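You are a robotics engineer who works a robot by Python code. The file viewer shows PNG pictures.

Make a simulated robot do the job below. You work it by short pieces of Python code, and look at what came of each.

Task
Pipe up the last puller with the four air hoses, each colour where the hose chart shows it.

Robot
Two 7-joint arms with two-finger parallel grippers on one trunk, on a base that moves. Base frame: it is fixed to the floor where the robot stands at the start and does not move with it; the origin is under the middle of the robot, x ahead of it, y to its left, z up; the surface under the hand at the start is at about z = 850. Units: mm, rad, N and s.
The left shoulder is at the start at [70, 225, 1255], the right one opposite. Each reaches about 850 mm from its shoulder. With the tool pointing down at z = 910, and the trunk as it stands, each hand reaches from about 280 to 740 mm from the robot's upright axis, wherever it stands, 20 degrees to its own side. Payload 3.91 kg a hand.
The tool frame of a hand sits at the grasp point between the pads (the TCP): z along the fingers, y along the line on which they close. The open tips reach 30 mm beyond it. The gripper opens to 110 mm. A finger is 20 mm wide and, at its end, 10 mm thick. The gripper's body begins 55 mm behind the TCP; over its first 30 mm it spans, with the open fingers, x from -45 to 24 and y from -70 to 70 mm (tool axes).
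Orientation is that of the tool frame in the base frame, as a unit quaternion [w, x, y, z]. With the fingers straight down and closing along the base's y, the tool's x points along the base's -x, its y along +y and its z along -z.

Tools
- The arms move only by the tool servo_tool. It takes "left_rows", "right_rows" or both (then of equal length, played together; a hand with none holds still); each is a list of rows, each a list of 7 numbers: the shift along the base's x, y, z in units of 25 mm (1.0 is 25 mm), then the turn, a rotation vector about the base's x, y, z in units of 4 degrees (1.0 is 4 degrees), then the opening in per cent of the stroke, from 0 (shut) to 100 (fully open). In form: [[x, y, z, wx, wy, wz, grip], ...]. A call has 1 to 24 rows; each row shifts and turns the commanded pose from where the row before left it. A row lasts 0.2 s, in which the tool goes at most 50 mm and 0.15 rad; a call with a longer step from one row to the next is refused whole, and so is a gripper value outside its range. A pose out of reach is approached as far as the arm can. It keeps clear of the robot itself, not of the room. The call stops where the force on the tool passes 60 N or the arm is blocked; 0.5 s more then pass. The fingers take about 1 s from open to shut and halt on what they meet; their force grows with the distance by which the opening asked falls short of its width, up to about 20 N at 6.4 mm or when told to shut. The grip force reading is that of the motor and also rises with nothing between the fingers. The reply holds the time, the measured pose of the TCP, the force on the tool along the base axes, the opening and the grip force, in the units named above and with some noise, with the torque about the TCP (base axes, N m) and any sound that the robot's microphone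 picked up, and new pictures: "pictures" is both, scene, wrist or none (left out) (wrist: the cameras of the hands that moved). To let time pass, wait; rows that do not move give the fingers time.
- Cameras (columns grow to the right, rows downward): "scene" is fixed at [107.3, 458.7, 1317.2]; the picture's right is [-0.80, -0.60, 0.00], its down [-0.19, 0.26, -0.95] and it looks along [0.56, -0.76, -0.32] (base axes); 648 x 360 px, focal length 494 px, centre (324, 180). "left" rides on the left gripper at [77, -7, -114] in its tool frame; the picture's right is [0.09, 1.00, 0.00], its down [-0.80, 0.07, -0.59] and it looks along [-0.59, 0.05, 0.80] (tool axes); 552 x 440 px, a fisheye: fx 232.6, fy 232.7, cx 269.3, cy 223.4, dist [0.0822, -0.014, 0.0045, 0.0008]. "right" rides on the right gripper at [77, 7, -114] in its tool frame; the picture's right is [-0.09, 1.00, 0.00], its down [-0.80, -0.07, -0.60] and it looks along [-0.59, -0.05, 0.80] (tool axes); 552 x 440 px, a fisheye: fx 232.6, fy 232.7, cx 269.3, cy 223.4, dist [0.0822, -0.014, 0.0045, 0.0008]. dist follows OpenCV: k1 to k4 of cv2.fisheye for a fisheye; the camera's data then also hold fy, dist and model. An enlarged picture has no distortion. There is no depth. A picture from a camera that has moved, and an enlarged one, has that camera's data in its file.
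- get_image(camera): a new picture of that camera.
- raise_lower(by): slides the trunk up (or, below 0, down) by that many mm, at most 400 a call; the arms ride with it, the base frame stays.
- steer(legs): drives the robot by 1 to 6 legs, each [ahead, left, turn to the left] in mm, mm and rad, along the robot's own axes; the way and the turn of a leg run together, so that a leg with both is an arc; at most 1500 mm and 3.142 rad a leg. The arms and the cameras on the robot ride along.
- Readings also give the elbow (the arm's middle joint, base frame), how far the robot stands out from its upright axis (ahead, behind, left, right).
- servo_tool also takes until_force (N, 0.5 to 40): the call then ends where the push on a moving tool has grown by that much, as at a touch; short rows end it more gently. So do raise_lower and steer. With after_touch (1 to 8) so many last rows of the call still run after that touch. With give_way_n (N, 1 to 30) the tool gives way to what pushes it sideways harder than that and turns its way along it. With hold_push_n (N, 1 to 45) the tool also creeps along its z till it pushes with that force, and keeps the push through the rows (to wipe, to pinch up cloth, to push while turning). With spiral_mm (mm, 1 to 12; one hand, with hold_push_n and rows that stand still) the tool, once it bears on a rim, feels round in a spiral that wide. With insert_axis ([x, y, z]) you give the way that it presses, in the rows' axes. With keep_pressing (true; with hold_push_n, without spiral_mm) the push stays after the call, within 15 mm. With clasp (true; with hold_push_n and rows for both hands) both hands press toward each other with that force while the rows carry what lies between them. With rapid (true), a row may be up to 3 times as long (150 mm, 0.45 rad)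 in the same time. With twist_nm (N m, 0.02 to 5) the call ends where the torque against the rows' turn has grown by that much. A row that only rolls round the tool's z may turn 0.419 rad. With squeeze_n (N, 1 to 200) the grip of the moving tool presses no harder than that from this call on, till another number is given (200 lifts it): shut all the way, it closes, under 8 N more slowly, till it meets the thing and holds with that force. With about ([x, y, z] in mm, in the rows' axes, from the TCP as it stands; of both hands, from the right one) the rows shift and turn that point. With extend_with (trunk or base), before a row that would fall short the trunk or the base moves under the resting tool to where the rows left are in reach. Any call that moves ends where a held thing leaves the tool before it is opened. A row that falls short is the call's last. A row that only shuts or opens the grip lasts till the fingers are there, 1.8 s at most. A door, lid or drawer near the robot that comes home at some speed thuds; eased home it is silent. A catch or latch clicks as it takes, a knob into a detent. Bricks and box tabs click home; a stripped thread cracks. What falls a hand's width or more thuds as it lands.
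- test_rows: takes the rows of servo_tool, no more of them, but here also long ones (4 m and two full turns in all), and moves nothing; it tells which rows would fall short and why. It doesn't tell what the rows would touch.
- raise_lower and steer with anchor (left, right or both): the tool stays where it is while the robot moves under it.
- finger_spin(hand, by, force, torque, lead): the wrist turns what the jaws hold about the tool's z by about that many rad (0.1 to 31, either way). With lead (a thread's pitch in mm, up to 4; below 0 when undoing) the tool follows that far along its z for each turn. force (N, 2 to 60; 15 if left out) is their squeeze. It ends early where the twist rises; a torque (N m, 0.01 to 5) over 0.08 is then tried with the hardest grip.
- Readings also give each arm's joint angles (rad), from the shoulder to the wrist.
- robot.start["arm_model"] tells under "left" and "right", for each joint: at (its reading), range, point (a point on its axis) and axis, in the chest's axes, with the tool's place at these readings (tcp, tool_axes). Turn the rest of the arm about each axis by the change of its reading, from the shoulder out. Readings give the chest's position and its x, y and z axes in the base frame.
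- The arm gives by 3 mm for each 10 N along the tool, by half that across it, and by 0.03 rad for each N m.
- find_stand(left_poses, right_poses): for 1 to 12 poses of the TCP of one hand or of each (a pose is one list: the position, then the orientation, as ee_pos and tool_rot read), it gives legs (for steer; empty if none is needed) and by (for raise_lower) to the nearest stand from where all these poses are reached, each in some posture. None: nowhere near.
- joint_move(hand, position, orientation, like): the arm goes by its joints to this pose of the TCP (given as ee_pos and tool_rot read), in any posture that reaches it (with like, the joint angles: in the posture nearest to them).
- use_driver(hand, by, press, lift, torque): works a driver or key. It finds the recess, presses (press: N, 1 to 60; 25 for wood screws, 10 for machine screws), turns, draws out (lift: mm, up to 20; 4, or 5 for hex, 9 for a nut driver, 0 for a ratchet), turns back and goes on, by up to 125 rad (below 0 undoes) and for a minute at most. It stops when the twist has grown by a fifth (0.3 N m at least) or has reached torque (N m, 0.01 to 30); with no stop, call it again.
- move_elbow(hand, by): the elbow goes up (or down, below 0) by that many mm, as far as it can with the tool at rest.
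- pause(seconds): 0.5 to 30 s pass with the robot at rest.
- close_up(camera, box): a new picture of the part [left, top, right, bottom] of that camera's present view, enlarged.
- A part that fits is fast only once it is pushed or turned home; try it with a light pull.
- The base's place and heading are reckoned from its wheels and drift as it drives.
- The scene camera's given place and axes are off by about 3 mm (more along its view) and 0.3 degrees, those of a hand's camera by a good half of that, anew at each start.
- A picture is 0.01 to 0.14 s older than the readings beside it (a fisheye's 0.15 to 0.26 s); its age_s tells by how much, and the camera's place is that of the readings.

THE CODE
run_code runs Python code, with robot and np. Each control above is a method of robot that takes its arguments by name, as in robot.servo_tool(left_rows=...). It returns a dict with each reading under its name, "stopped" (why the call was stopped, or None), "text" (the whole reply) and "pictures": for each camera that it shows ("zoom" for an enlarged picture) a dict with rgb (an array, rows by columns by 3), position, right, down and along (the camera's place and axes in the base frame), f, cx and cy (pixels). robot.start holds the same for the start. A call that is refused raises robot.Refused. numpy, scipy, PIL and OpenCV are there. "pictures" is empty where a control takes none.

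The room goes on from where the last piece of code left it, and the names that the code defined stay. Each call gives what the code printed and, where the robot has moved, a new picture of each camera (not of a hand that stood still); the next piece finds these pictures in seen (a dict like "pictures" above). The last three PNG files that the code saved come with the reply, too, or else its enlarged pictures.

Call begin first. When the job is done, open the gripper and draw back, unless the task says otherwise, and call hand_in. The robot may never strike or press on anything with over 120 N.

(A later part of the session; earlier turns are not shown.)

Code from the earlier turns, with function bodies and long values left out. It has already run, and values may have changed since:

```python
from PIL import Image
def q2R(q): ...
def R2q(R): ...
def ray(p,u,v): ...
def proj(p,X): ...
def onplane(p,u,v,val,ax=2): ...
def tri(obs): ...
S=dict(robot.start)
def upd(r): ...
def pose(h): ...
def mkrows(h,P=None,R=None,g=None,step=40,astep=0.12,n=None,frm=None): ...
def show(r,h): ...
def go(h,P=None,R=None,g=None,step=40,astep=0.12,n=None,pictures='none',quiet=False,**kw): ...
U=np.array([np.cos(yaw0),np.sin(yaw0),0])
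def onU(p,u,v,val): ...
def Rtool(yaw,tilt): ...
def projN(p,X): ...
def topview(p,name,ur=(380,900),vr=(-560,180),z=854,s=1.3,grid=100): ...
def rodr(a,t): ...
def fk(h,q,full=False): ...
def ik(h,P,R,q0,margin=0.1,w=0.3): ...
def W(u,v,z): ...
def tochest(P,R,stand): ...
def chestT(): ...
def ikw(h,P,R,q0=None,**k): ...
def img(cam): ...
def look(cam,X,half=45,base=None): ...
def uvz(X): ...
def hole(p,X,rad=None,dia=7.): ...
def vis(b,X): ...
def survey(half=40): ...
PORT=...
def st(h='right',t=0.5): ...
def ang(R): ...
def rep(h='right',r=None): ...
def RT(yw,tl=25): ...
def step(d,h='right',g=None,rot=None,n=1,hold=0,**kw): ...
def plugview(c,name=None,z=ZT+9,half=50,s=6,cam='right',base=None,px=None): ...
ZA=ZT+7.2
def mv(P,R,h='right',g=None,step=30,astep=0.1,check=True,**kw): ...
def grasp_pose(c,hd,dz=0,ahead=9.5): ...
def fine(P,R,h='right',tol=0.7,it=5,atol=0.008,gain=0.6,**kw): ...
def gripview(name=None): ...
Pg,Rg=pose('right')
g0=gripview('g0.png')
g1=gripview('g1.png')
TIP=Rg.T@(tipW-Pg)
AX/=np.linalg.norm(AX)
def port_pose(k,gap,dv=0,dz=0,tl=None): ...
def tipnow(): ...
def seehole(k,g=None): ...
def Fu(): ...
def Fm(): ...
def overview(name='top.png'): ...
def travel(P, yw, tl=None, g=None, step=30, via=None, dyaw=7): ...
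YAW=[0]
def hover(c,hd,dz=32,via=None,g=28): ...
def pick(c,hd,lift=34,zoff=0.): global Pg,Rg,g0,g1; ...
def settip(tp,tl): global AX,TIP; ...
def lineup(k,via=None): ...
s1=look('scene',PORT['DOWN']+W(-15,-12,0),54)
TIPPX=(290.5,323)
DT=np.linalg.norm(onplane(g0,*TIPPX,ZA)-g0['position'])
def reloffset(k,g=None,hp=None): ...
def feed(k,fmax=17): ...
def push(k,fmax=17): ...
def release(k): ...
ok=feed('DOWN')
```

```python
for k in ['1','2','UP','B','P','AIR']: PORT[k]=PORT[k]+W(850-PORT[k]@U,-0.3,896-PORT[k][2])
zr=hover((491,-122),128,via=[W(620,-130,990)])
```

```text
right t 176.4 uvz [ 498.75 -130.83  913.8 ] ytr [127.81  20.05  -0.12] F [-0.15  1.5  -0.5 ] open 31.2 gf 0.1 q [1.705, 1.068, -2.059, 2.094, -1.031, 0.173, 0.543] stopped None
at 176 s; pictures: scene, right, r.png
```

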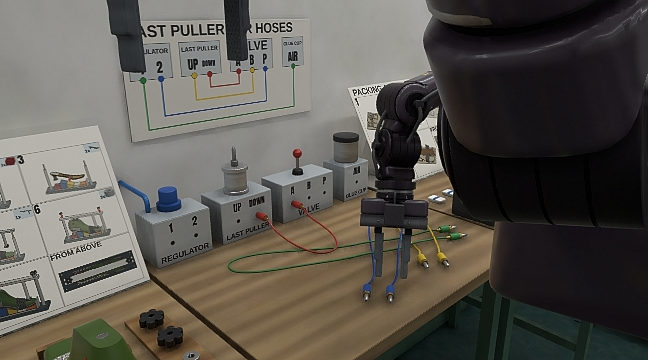

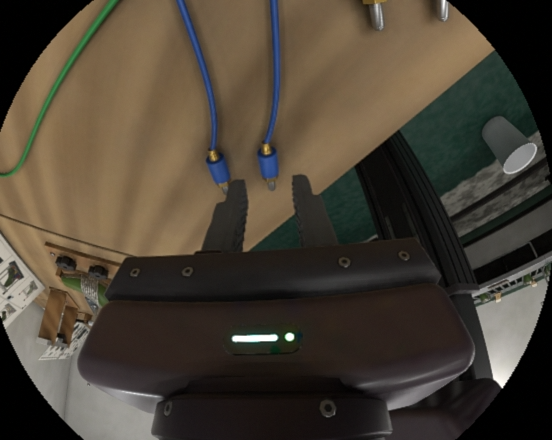

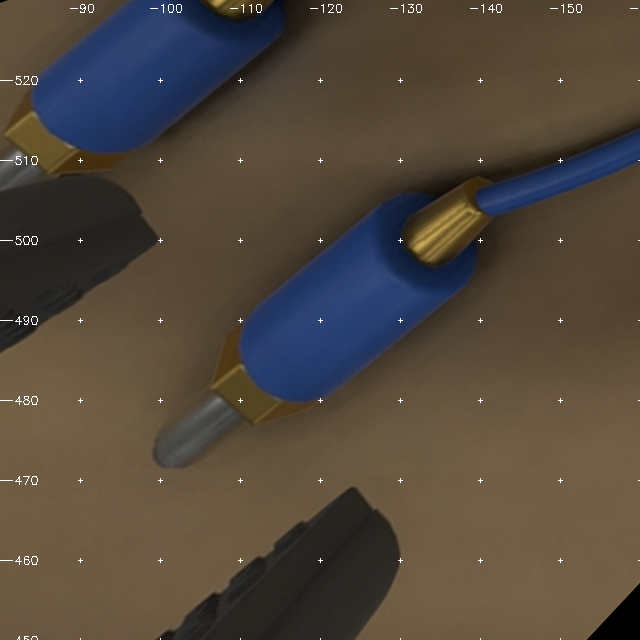

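```python
pick((493.1,-125.2),128.7,zoff=-0.3)
```

```text
right t 185.6 uvz [ 499.72 -133.61  883.7 ] ytr [128.5   19.93  -0.04] F [ 0.94 -0.76  0.4 ] open 31.2 gf 0.1 q [1.627, 1.038, -2.079, 2.04, -0.977, 0.126, 0.494] stopped None
err [ 0.68 -0.99  0.7 ]
right t 187.0 uvz [ 500.13 -133.03  884.  ] ytr [128.5   19.93  -0.04] F [-0.1  -0.62  0.3 ] open 13.7 gf 19.8 q [1.627, 1.037, -2.079, 2.039, -0.977, 0.129, 0.494] stopped None
right t 188.3 uvz [ 497.42 -132.57  918.9 ] ytr [128.5   19.93  -0.04] F [-0.39 -0.07 -0.5 ] open 13.7 gf 19.5 q [1.735, 1.072, -2.072, 2.108, -1.044, 0.185, 0.546] stopped None
at 188 s; pictures: scene, right, gpre.png, g0.png, g1.png
```

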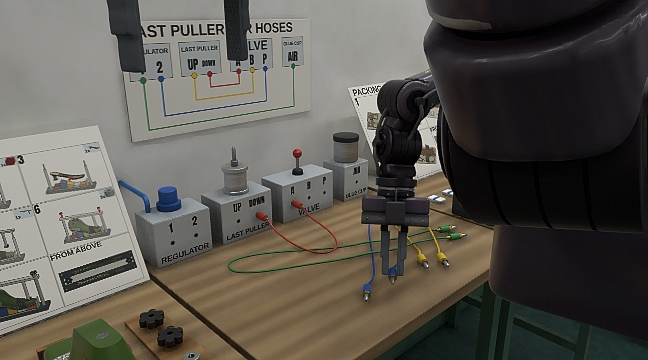

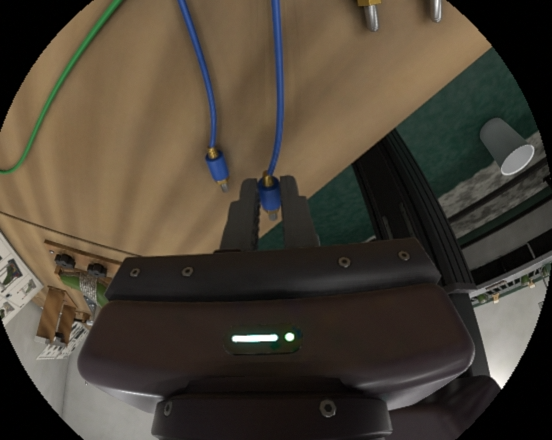

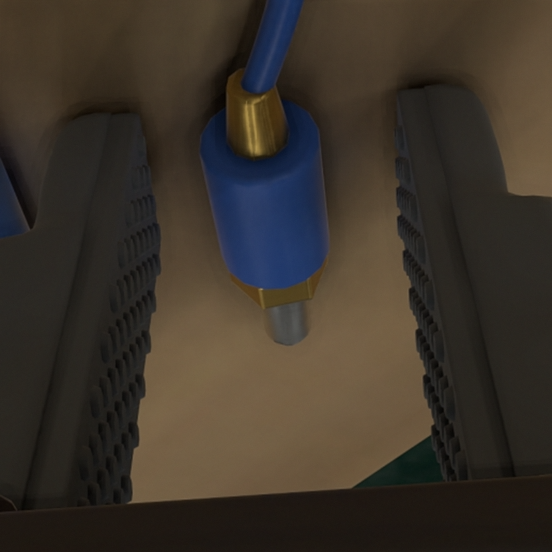

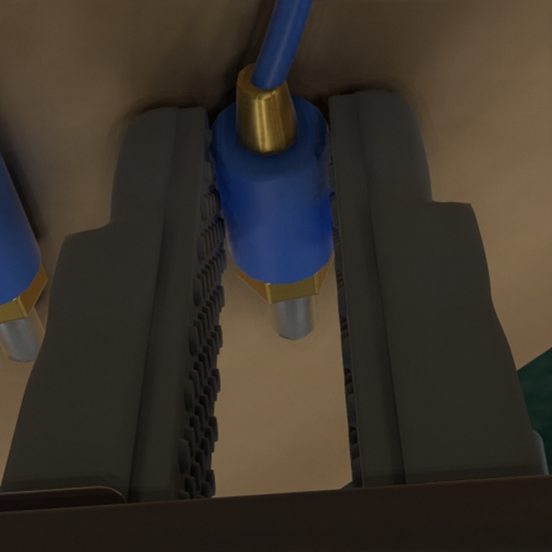

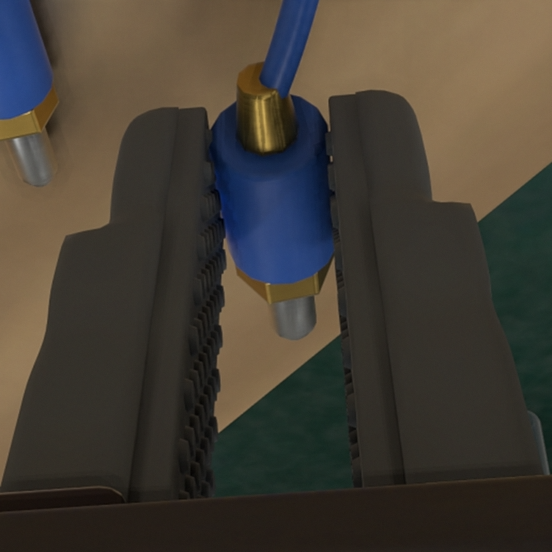

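```python
def settip2(tp,tl):
    global TIPPX,DT
    settip(tp,tl); TIPPX=tp; DT=np.linalg.norm(onplane(g0,*TIPPX,ZA)-g0['position']); print('DT',DT)
settip2((293.5,326.5),(261,76))
travel(W(670,-150,1060),80,via=[W(540,-150,1000)],step=20); rep()
a=img('scene'); Image.fromarray(a['rgb']).save('a.png')
travel(W(740,0,990),40,step=15); rep()
overview()
```

```text
TIP [-30.24   2.21  37.88] AX [-0.94  0.01  0.34] len 50.41863313863712 tilt 19.93223593548675
DT 183.8138409875945
right t 191.4 uvz [ 670.31 -149.57 1057.  ] ytr [80.31 19.98  0.06] F [0.18 0.13 0.5 ] open 13.7 gf 19.7 q [1.932, 1.019, -1.88, 1.74, -1.218, 0.333, 1.164] stopped None
right t 194.7 uvz [741.56   1.19 991.9 ] ytr [39.64 19.81  0.02] F [-0.26 -0.25 -1.4 ] open 13.8 gf 20.2 q [1.696, 0.501, -1.813, 1.393, -1.093, -0.005, 2.007] stopped None
at 195 s; pictures: scene, right, a.png, top.png
```

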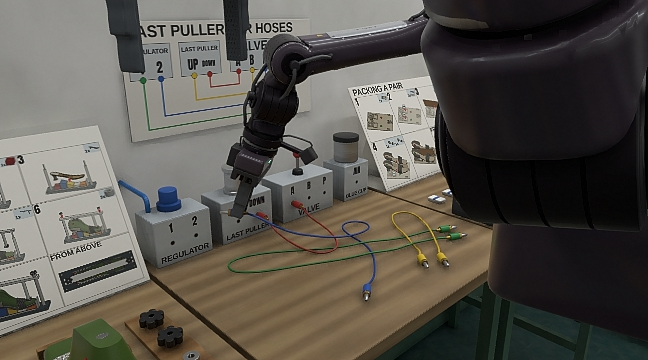

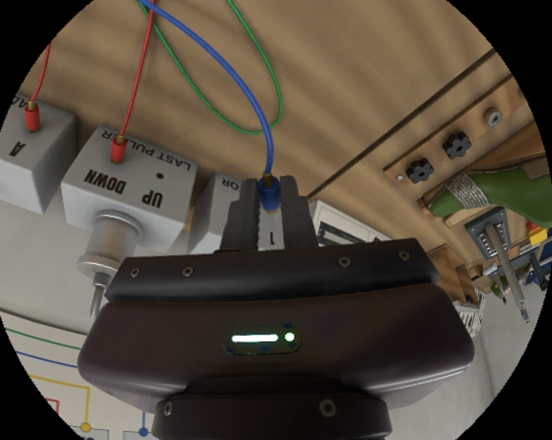

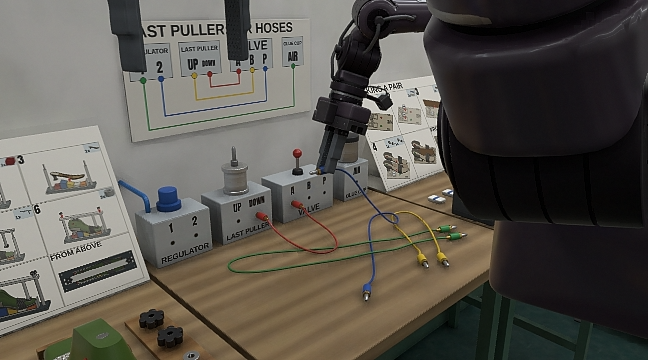

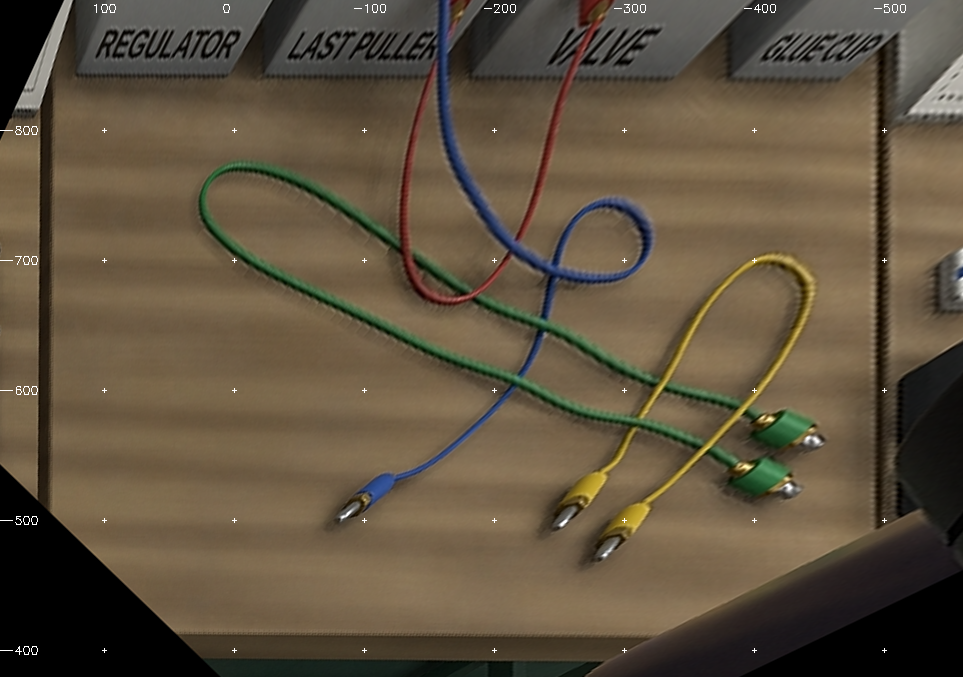

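```python
P,R=port_pose('2',-17); print(ikw('right',P,R))
def lineup(k,via=None):
    P,R=port_pose(k,45,dz=8); travel(P,0,tl=ang(R)[1],via=via,step=20)
    P,R=port_pose(k,14); mv(P,R,step=6,until_force=5); fine(P,R,it=3,until_force=4); st(); rep()
    print('tip-port',uvz(tipnow()-PORT[k]))
    off=reloffset(k)
    s1=look('scene',PORT[k]+W(-15,-12,0),54); Image.fromarray(s1['rgb']).save('s1.png')
    return off
off=lineup('2')
P,R=port_pose('2',-25); print(robot.test_rows(right_rows=mkrows('right',P,R,step=5))['text'])
```

```text
(array([ 1.36, -0.04, -1.24,  0.35, -1.13, -0.54,  1.96]), np.float64(0.007973421585899997))
right t 202.1 uvz [794.6   39.56 921.5 ] ytr [-0.17 20.12 -0.05] F [-0.31  0.05  0.  ] open 13.8 gf 20.3 q [1.513, 0.101, -1.81, 0.803, -1.141, -0.159, 2.506] stopped None
tip-port [-13.97   0.62   0.34]
hole px [302.7 382.5   8.    6.7] hole-tip [13.97  0.41  1.12]
every row is in reach
at 202 s; pictures: scene, right, g.png, s1.png
```

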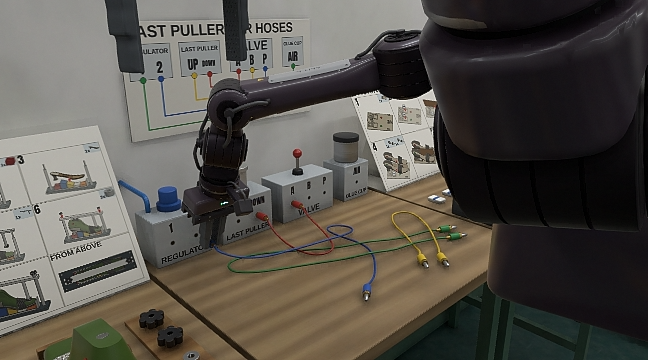

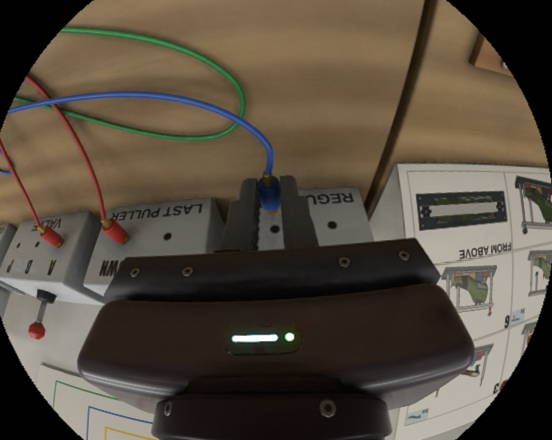

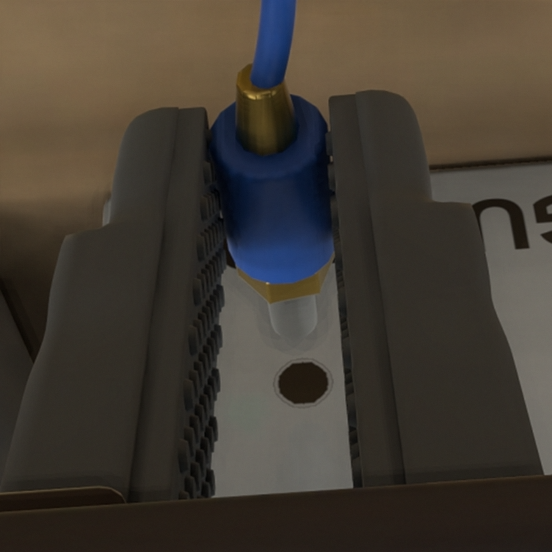

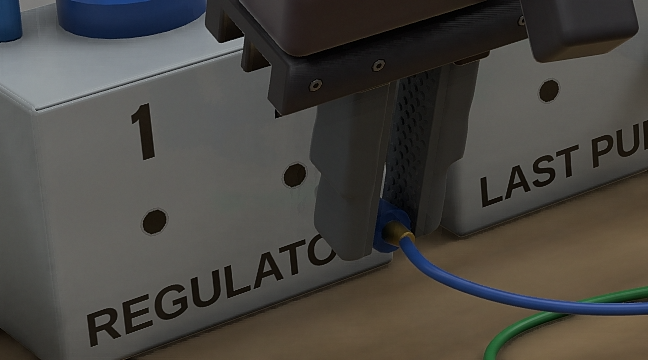

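```python
ok=feed('2'); print(ok); rep()
gripview('g.png')
if ok: release('2'); overview()
```

```text
tip [-3.7   1.48  1.3 ] [-0.33 -0.21 -0.1 ]
  tip [-1.2   0.23 -0.67] [-0.04 -0.06 -0.05] []
  tip [ 0.53  0.21 -0.37] [-0.24 -0.04 -0.25] []
  tip [ 3.45  0.36 -0.83] [-1.51 -0.69 -0.75] []
  tip [ 4.92  0.26 -1.41] [-2.54 -1.11 -2.41] []
  tip [ 6.25 -0.57 -1.81] [-3.09 -0.78 -3.44] []
  tip [ 7.62 -0.24 -2.01] [-2.89 -1.65 -2.88] []
  tip [11.38 -0.32 -0.91] [-3.45 -1.44 -2.99] []
  tip [11.25 -1.05 -1.12] [-6.03 -2.27 -1.6 ] []
  tip [13.16 -0.72 -1.18] [-8.55 -3.18 -1.11] []
  tip [13.57 -0.69 -1.08] [-10.57  -3.19  -0.55] []
  tip [15.86  0.2  -0.58] [-12.25  -2.79   0.01] []
  tip [18.17 -1.47 -1.34] [-11.37  -2.1   -1.87] ['heard: snap']
True
right t 219.7 uvz [827.32  38.49 922.2 ] ytr [-0.15 18.83 -0.05] F [-11.64  -1.93  -2.3 ] open 13.7 gf 19.9 q [1.471, -0.131, -1.876, 0.3, -1.131, 0.03, 2.295] stopped None
   >> heard: snap
pull test [17.56  0.23 -0.53] [ 6.72  1.75 -4.89]
right t 228.5 uvz [825.35  39.99 921.2 ] ytr [-0.02 19.52  0.11] F [-0.54 -1.    0.3 ] open 28.8 gf 0.0 q [1.487, -0.049, -1.833, 0.457, -1.126, -0.047, 2.342] stopped None
right t 232.5 uvz [761.95  37.81 986.3 ] ytr [-0.15 19.64  0.02] F [-0.03 -0.41 -0.6 ] open 28.8 gf 0.1 q [1.602, 0.208, -1.684, 1.056, -1.321, -0.225, 2.625] stopped None
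at 232 s; pictures: scene, right, g.png, s1.png, top.png
```

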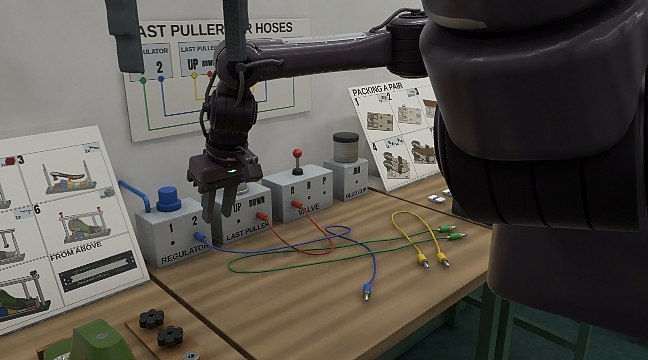

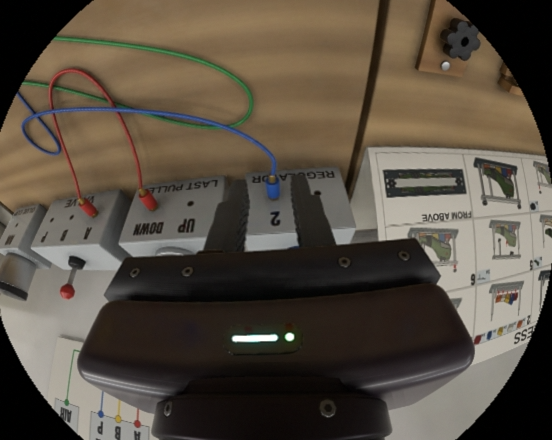

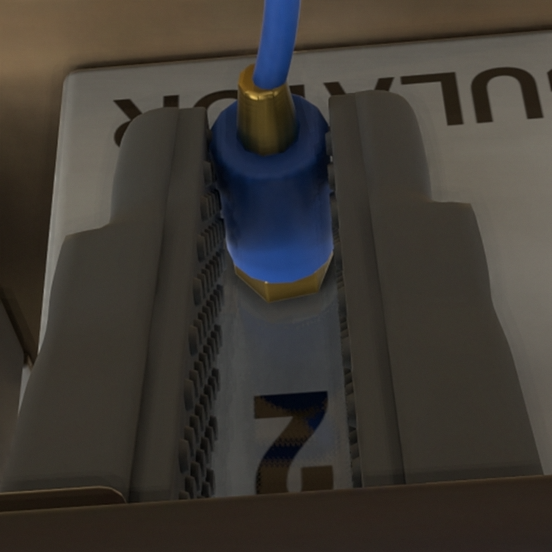

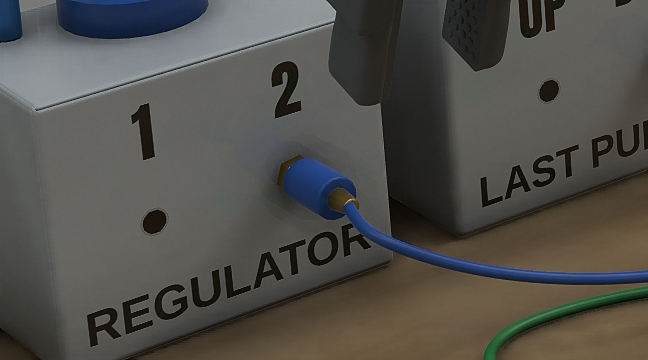

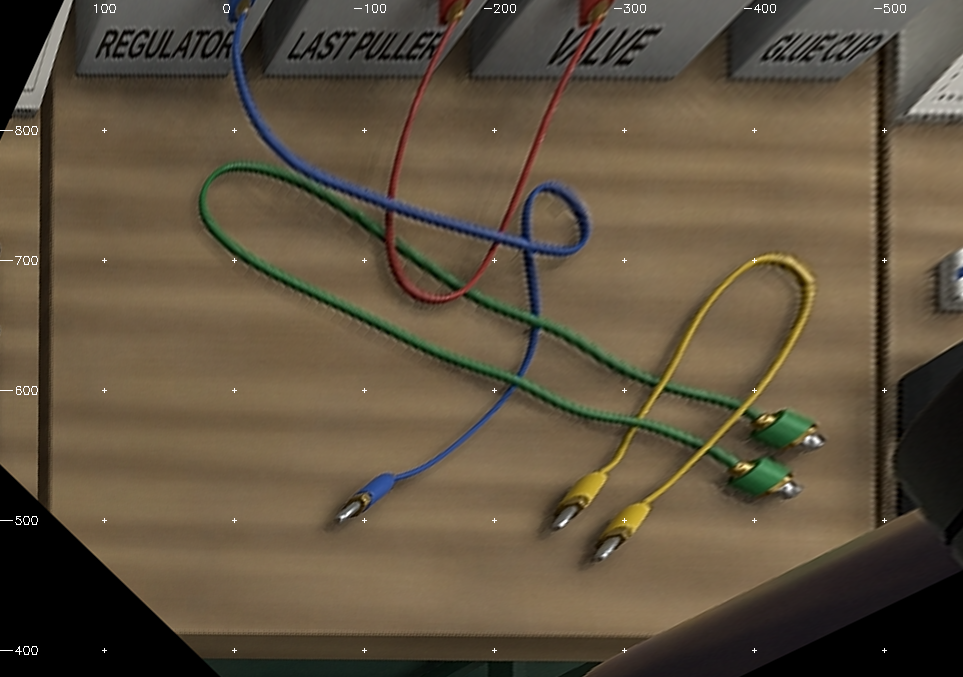

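```python
zr=hover((502.5,-296.7),139.6,via=[W(660,-100,1000),W(560,-280,990)])
```

```text
right t 239.5 uvz [ 509.44 -302.59  915.9 ] ytr [139.71  19.64   0.08] F [-0.61  0.    0.2 ] open 30.8 gf 0.0 q [1.574, 1.447, -1.873, 1.92, -1.356, 0.236, -0.201] stopped None
at 240 s; pictures: scene, right, r.png
```

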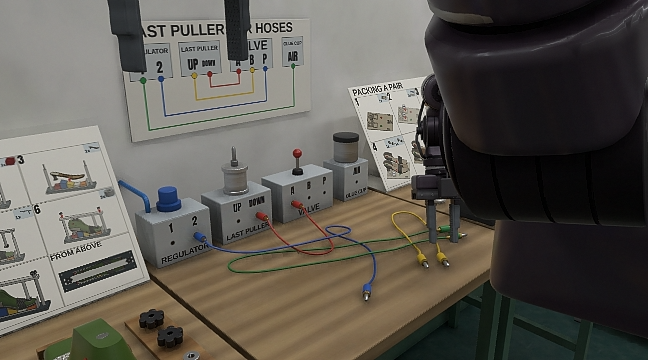

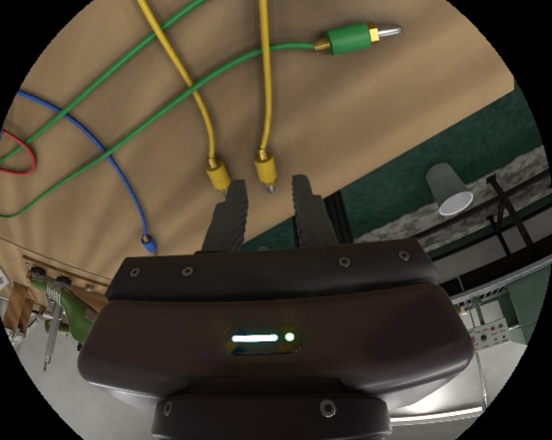

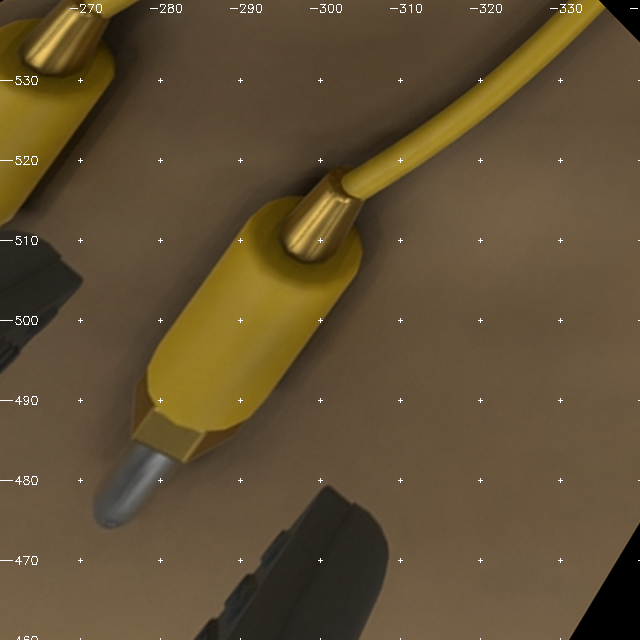

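```python
pick((501.3,-292.2),144.3,zoff=-0.3)
```

```text
right t 245.9 uvz [ 509.02 -297.59  882.5 ] ytr [144.1   20.2    0.06] F [-0.97  0.35 -0.1 ] open 30.8 gf 0.1 q [1.531, 1.377, -1.934, 1.866, -1.278, 0.216, -0.269] stopped None
err [ 0.    0.16 -0.5 ]
right t 247.3 uvz [ 509.41 -297.52  883.2 ] ytr [144.15  19.79   0.13] F [-0.56  0.92  0.2 ] open 13.9 gf 19.2 q [1.532, 1.377, -1.932, 1.869, -1.279, 0.209, -0.264] stopped None
right t 248.6 uvz [ 510.68 -297.82  918.  ] ytr [144.17  19.74   0.24] F [-0.07 -0.21  0.6 ] open 13.9 gf 19.7 q [1.588, 1.417, -1.874, 1.923, -1.382, 0.237, -0.243] stopped None
at 249 s; pictures: scene, right, gpre.png, g0.png, g1.png
```

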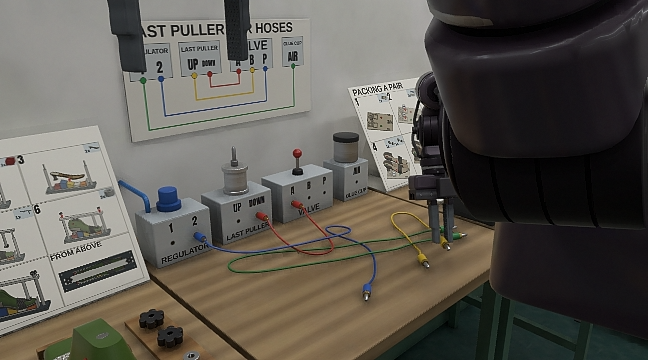

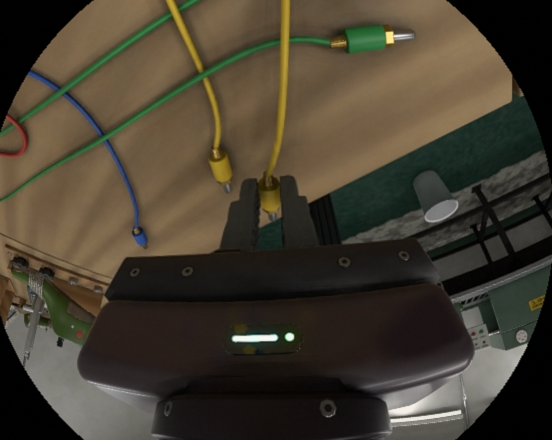

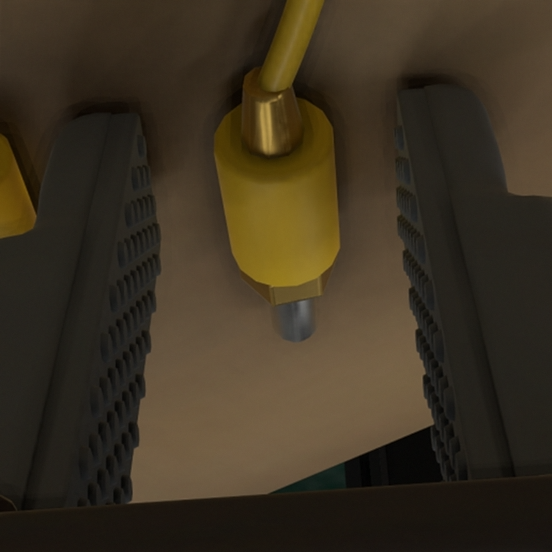

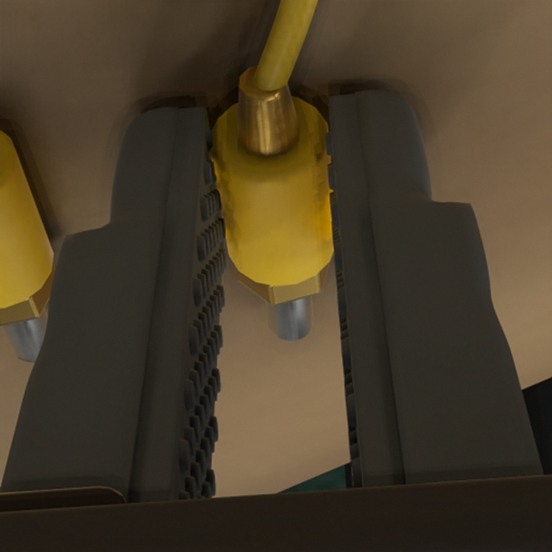

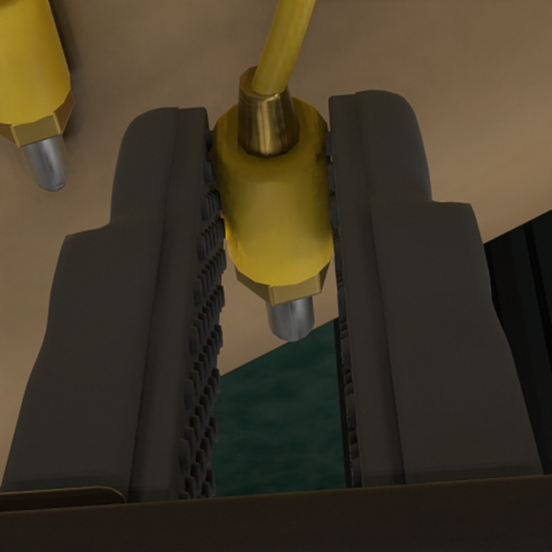

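```python
settip2((291,329.5),(264,79))
travel(W(650,-240,1020),95,via=[W(560,-280,980)],step=20); rep()
a=img('scene'); Image.fromarray(a['rgb']).save('a.png')
travel(W(730,-110,970),35,step=15); rep()
overview()
```

```text
TIP [-28.85  -1.49  36.41] AX [-0.94 -0.01  0.34] len 50.17233842999154 tilt 19.78578193477225
DT 182.889078164182
right t 251.2 uvz [ 647.18 -238.84 1019.5 ] ytr [95.26 20.4  -0.57] F [0.21 0.54 0.9 ] open 13.9 gf 20.4 q [1.77, 1.227, -1.766, 1.702, -1.335, 0.351, 0.635] stopped None
right t 254.1 uvz [ 732.35 -111.63  971.8 ] ytr [34.97 19.61  0.04] F [ 0.62 -0.71 -0.5 ] open 13.9 gf 20.5 q [1.569, 0.827, -1.684, 1.571, -1.127, -0.119, 1.897] stopped None
at 254 s; pictures: scene, right, a.png, top.png
```

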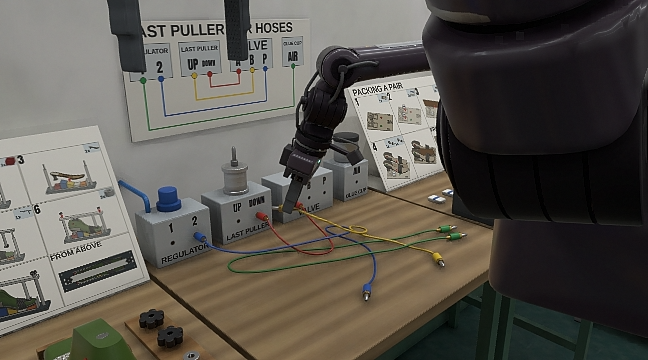

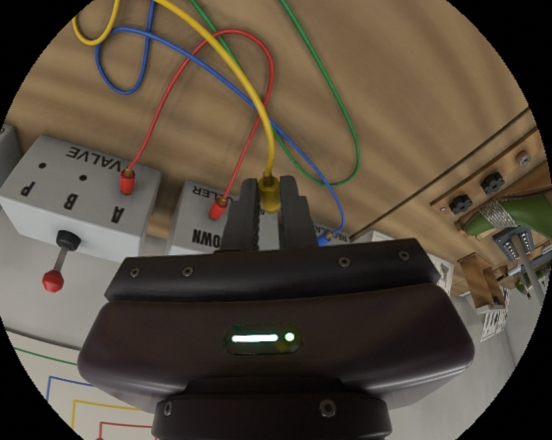

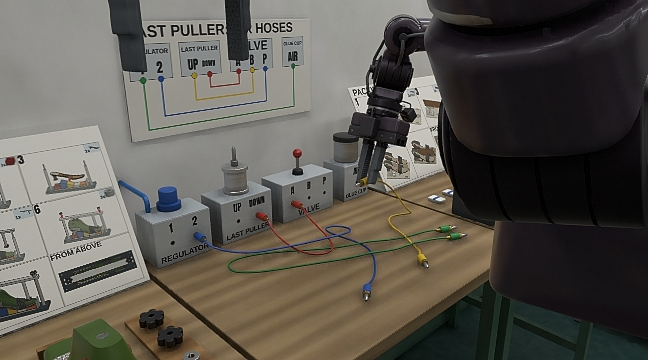

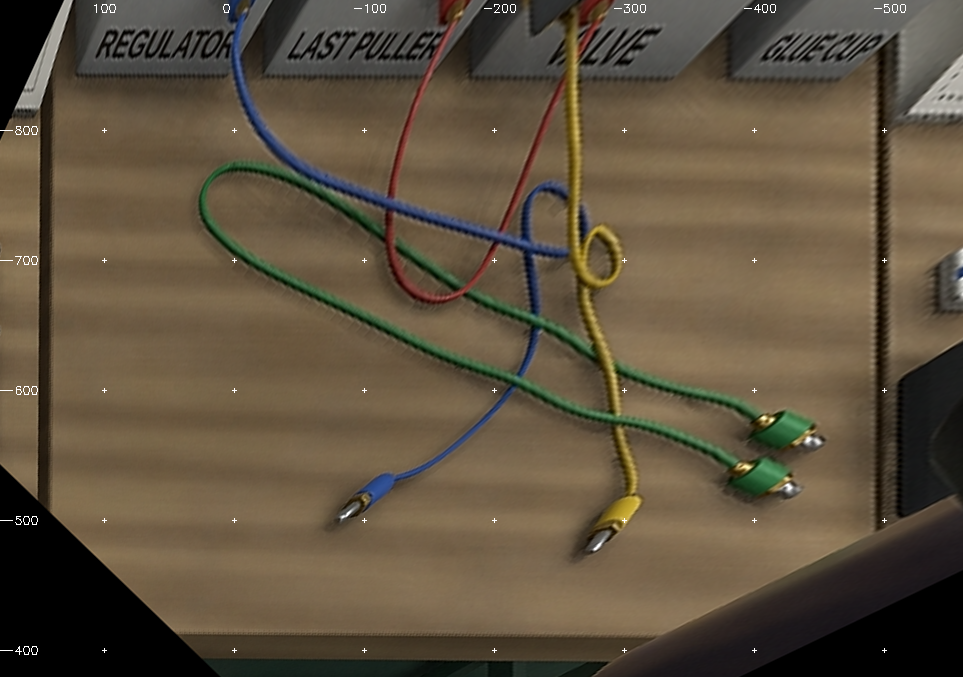

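```python
off=lineup('UP'); overview()
```

```text
right t 261.0 uvz [796.84 -58.49 921.9 ] ytr [ 0.06 19.77 -0.12] F [-0.35 -0.36 -0.2 ] open 13.9 gf 20.3 q [1.471, 0.424, -1.681, 1.075, -1.162, -0.274, 2.407] stopped None
tip-port [-13.69   0.01   1.39]
hole px [280.2 375.9   7.8   6.6] hole-tip [13.69 -2.58 -0.82]
at 261 s; pictures: scene, right, g.png, s1.png, top.png
```

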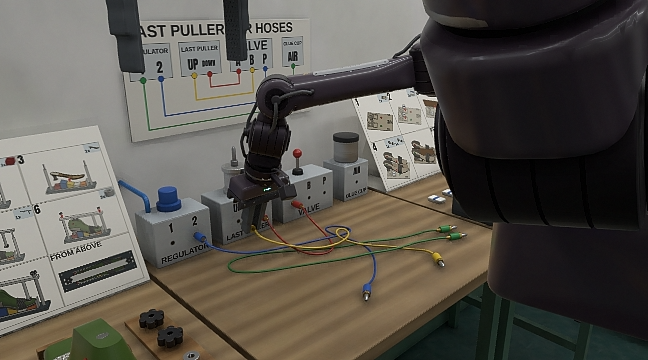

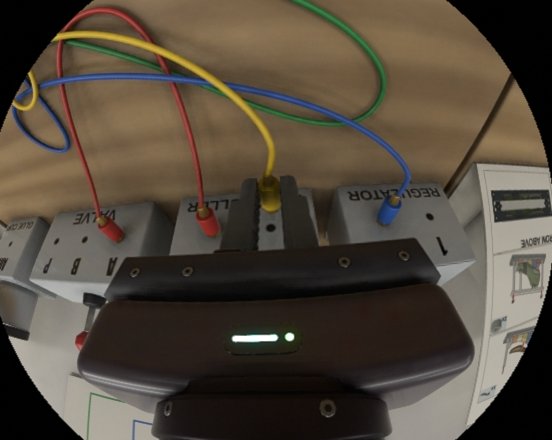

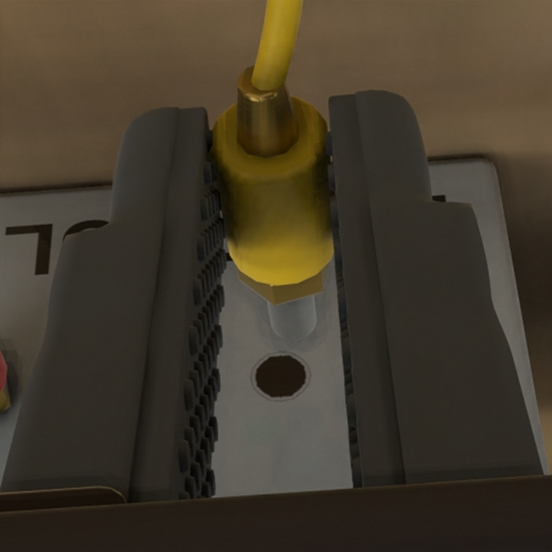

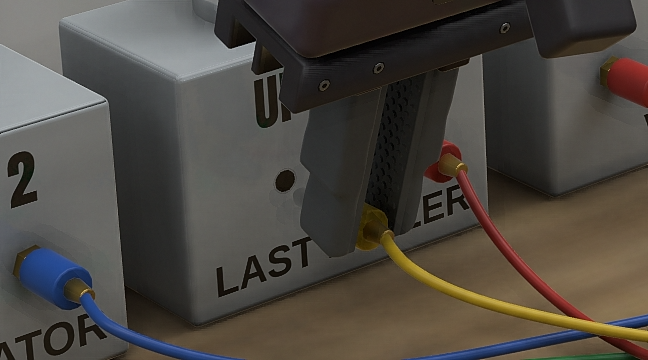

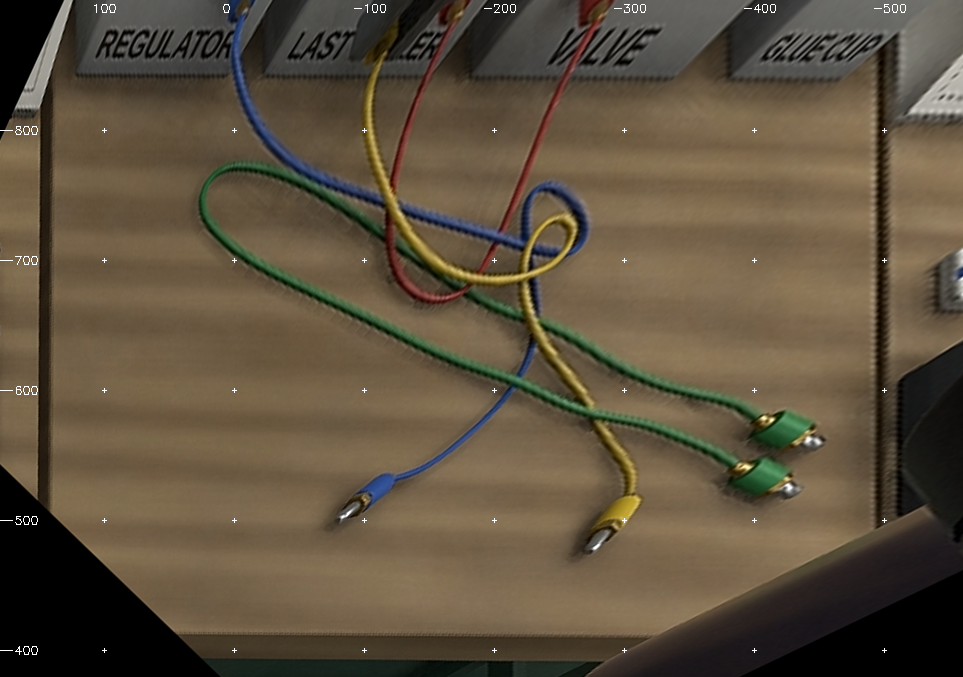

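```python
ok=feed('UP'); print(ok); rep()
gripview('g.png')
if ok: release('UP'); overview()
```

```text
tip [-3.71  0.56  0.25] [-0.12 -0.34 -0.15]
  tip [-0.98 -0.28  0.57] [ 0.02 -0.24 -0.07] []
  tip [ 0.68 -0.51 -0.03] [-0.3  -0.15 -0.26] []
  tip [ 1.95  0.04 -1.01] [-0.42  0.11 -1.02] []
  tip [ 2.96 -0.46  0.76] [-2.35  1.7  -4.39] []
  tip [ 2.88 -0.2   0.54] [-4.18  1.5  -2.85] []
  tip [ 7.43  0.21 -0.65] [-2.8   1.82 -3.35] []
  tip [ 8.27 -0.62  1.06] [-5.04  1.35 -2.71] []
  tip [ 8.82 -0.6   1.05] [-7.06  0.99 -0.75] []
  tip [10.66  0.09  0.11] [-11.22   0.24  -0.07] []
  tip [11.91 -0.79  0.58] [-9.89 -0.55  0.  ] []
  tip [14.36 -0.89  0.18] [-9.67 -0.18 -0.18] ['heard: snap']
True
right t 277.2 uvz [825.05 -61.73 921.5 ] ytr [-0.37 19.41  0.04] F [-9.6  -0.78 -0.2 ] open 13.9 gf 19.4 q [1.484, 0.335, -1.719, 0.866, -1.134, -0.182, 2.316] stopped None
   >> heard: snap
pull test [14.58  0.38  1.28] [ 4.87  2.97 -2.12]
right t 283.9 uvz [825.26 -61.18 922.2 ] ytr [-0.2  19.97  0.41] F [ 0.84 -0.17 -1.1 ] open 28.7 gf 0.0 q [1.482, 0.358, -1.71, 0.906, -1.124, -0.201, 2.325] stopped None
right t 286.6 uvz [765.14 -64.75 987.4 ] ytr [-0.2  19.97  0.41] F [-0.26 -0.85  0.1 ] open 28.7 gf 0.0 q [1.567, 0.538, -1.609, 1.323, -1.33, -0.284, 2.548] stopped None
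at 287 s; pictures: scene, right, g.png, s1.png, top.png
```

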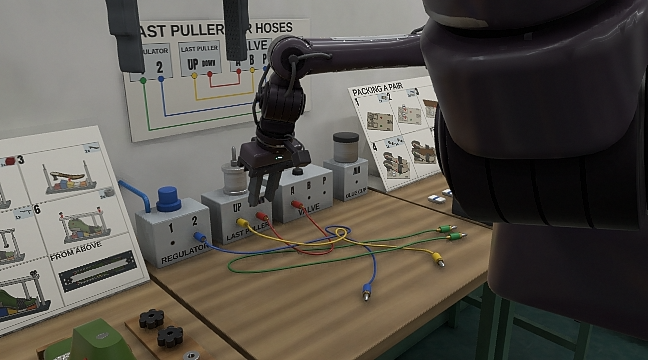

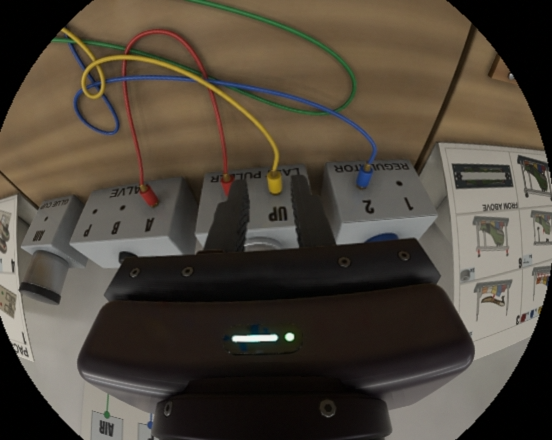

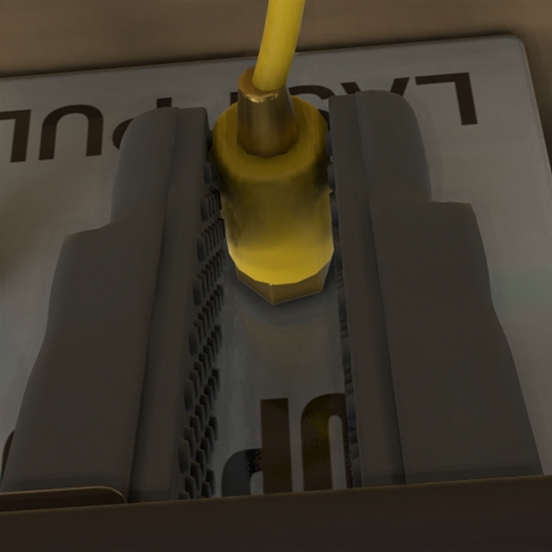

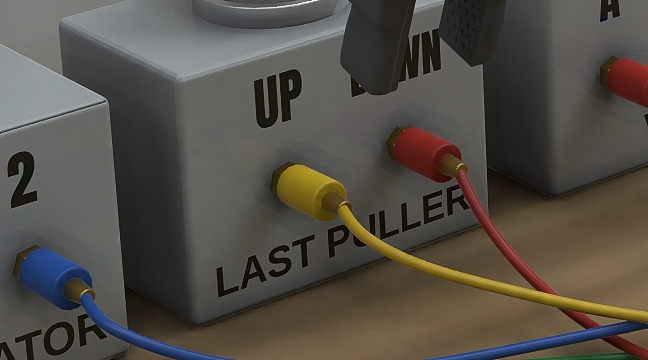

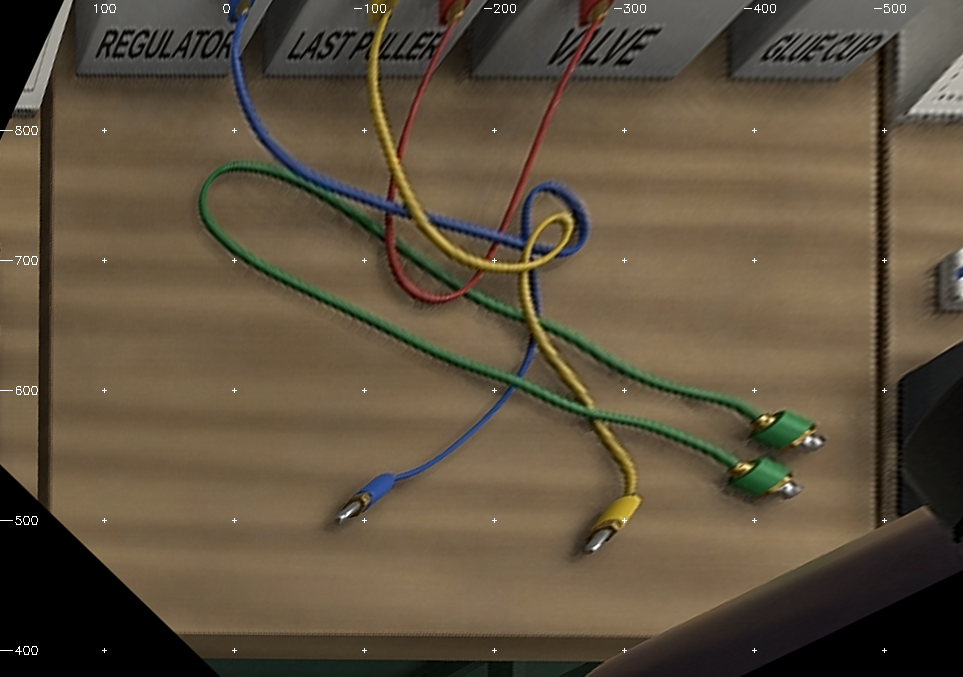

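```python
def ikstand(P,R,stand,q0):
    Pc,Rc=tochest(P,R,stand); return ik('right',Pc,Rc,np.array(q0,float))
print(uvz(chestT()[0]))
Pp,Rp=grasp_pose((537,-395),258,0); Ph,Rh=grasp_pose((537,-395),258,70); P1,R1=port_pose('1',-22); PA,RA=port_pose('AIR',-22)
for stand in [(112,-26,0.05,1256),(112,-26,0.3,1256),(112,-26,0.3,1200),(112,20,0.2,1256),(112,40,0.05,1256)]:
    print(stand)
    for nm,(P,R),q0 in [('G2',(Pp,Rp),[1.5,1.4,-1.9,1.9,-1.2,0,-2.1]),('G2h',(Ph,Rh),[1.5,1.4,-1.9,1.9,-1.2,0,-2.1]),('1',(P1,R1),[1.5,0,-1.8,.6,-1.1,0,2.3]),('AIR',(PA,RA),[1.5,1,-1.8,1,-1.1,0,1.8])]:
        q,e=ikstand(P,R,stand,q0); print('  ',nm,q,round(e,1))
```

```text
[ 114.48  -24.13 1255.5 ]
(112, -26, 0.05, 1256)
   G2 [ 1.83  1.25 -2.33  1.88 -1.37 -0.25 -2.09] 0.0
   G2h [ 2.09  1.28 -2.47  1.93 -1.37 -0.17 -2.12] 40.9
   1 [ 1.47 -0.3  -2.47  0.25 -0.89  0.48  2.71] 14.0
   AIR [ 1.37  0.92 -1.54  0.72 -1.05  0.01  1.59] 0.0
(112, -26, 0.3, 1256)
   G2 [ 0.11  1.82 -0.78  2.03 -1.17 -0.23 -2.1 ] 0.0
   G2h [ 0.02  2.11 -0.66  2.17 -1.08 -0.01 -2.03] 0.0
   1 [ 1.38  0.28 -1.46  0.65 -1.21 -0.4   2.32] 0.0
   AIR [ 1.13  1.38 -1.34  1.01 -1.01  0.01  1.66] 0.0
(112, -26, 0.3, 1200)
   G2 [ 0.02  2.05 -0.67  2.14 -1.11 -0.05 -2.04] 0.0
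   G2h [ 0.13  2.27 -0.65  2.23 -1.12  0.14 -2.05] 0.0
   1 [ 1.53  0.3  -1.61  0.74 -1.29 -0.25  2.44] 0.0
   AIR [ 1.37  1.43 -1.45  1.05 -1.15 -0.02  1.65] 0.0
(112, 20, 0.2, 1256)
   G2 [ 0.15  1.72 -0.72  1.91 -1.26 -0.27 -2.27] 0.0
   G2h [-0.05  2.05 -0.55  2.05 -1.13 -0.01 -2.17] 0.0
   1 [ 1.38  0.25 -1.47  0.65 -1.19 -0.38  2.25] 0.0
   AIR [ 1.29  1.19 -1.49  0.75 -1.03  0.08  1.52] 0.0
(112, 40, 0.05, 1256)
   G2 [ 1.83  1.42 -2.29  1.79 -1.37 -0.3  -2.33] 0.0
   G2h [-0.48  2.18 -0.14  1.96 -1.05  0.07 -2.16] 0.0
   1 [ 1.47 -0.11 -1.98  0.32 -1.08  0.11  2.34] 0.0
   AIR [ 1.45  0.84 -1.87  0.45 -0.96  0.34  1.56] 0.0
at 287 s; pictures: none, as the robot has not moved
```

```python
travel(W(620,-300,1020),30,via=[W(680,-120,1010)]); rep()
r=upd(robot.steer(legs=[[0,0,0.25]])); print(r['text']); rep()
YAW[0]=ang(pose('right')[1])[0]
```

```text
right t 289.8 uvz [ 618.16 -297.47 1022.5 ] ytr [29.91 20.17  0.22] F [-0.97  0.35  0.  ] open 28.7 gf 0.0 q [1.752, 1.562, -1.693, 2.07, -1.276, -0.04, 1.77] stopped None
t: 291.5
left_ee_pos: [416.5, 254.3, 1296.9]
left_tool_rot: [-0.001, -0.154, 0.988, 0.001]
left_ft_force: [0.2, 0.2, 0.5]
left_moment: [0.03, 0.0, -0.01]
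left_opening: 110.3
left_gripper_force: 0.0
left_joint angles: [2.965, 0.499, -2.349, 1.868, -1.459, 1.093, 2.501]
left_elbow: [120.7, 335.7, 1523.6]
right_ee_pos: [636.0, -265.3, 1022.7]
right_tool_rot: [0.166, -0.299, 0.938, 0.054]
right_ft_force: [-0.5, -0.1, -0.3]
right_moment: [-0.05, 0.02, 0.0]
right_opening: 28.7
right_gripper_force: 0.1
right_joint angles: [1.752, 1.56, -1.693, 2.07, -1.276, -0.04, 1.77]
right_elbow: [352.4, -514.7, 1258.5]
trunk travel left (down, up): [-751.0, 189.0]
robot x, y, heading: [103.7, -42.2, 0.309]
stands out: [466.0, 265.0, 431.0, 591.0]
chest position: [106.9, -42.8, 1255.5]
chest axes: [[0.9525, 0.3044, -0.0029], [-0.3044, 0.9525, 0.0009], [0.003, 0.0, 1.0]]
right t 291.5 uvz [ 670.78 -157.9  1022.7 ] ytr [44.78 20.11  0.12] F [-0.48 -0.18 -0.3 ] open 28.7 gf 0.1 q [1.752, 1.56, -1.693, 2.07, -1.276, -0.04, 1.77] stopped None
at 292 s; pictures: scene, right, left
```

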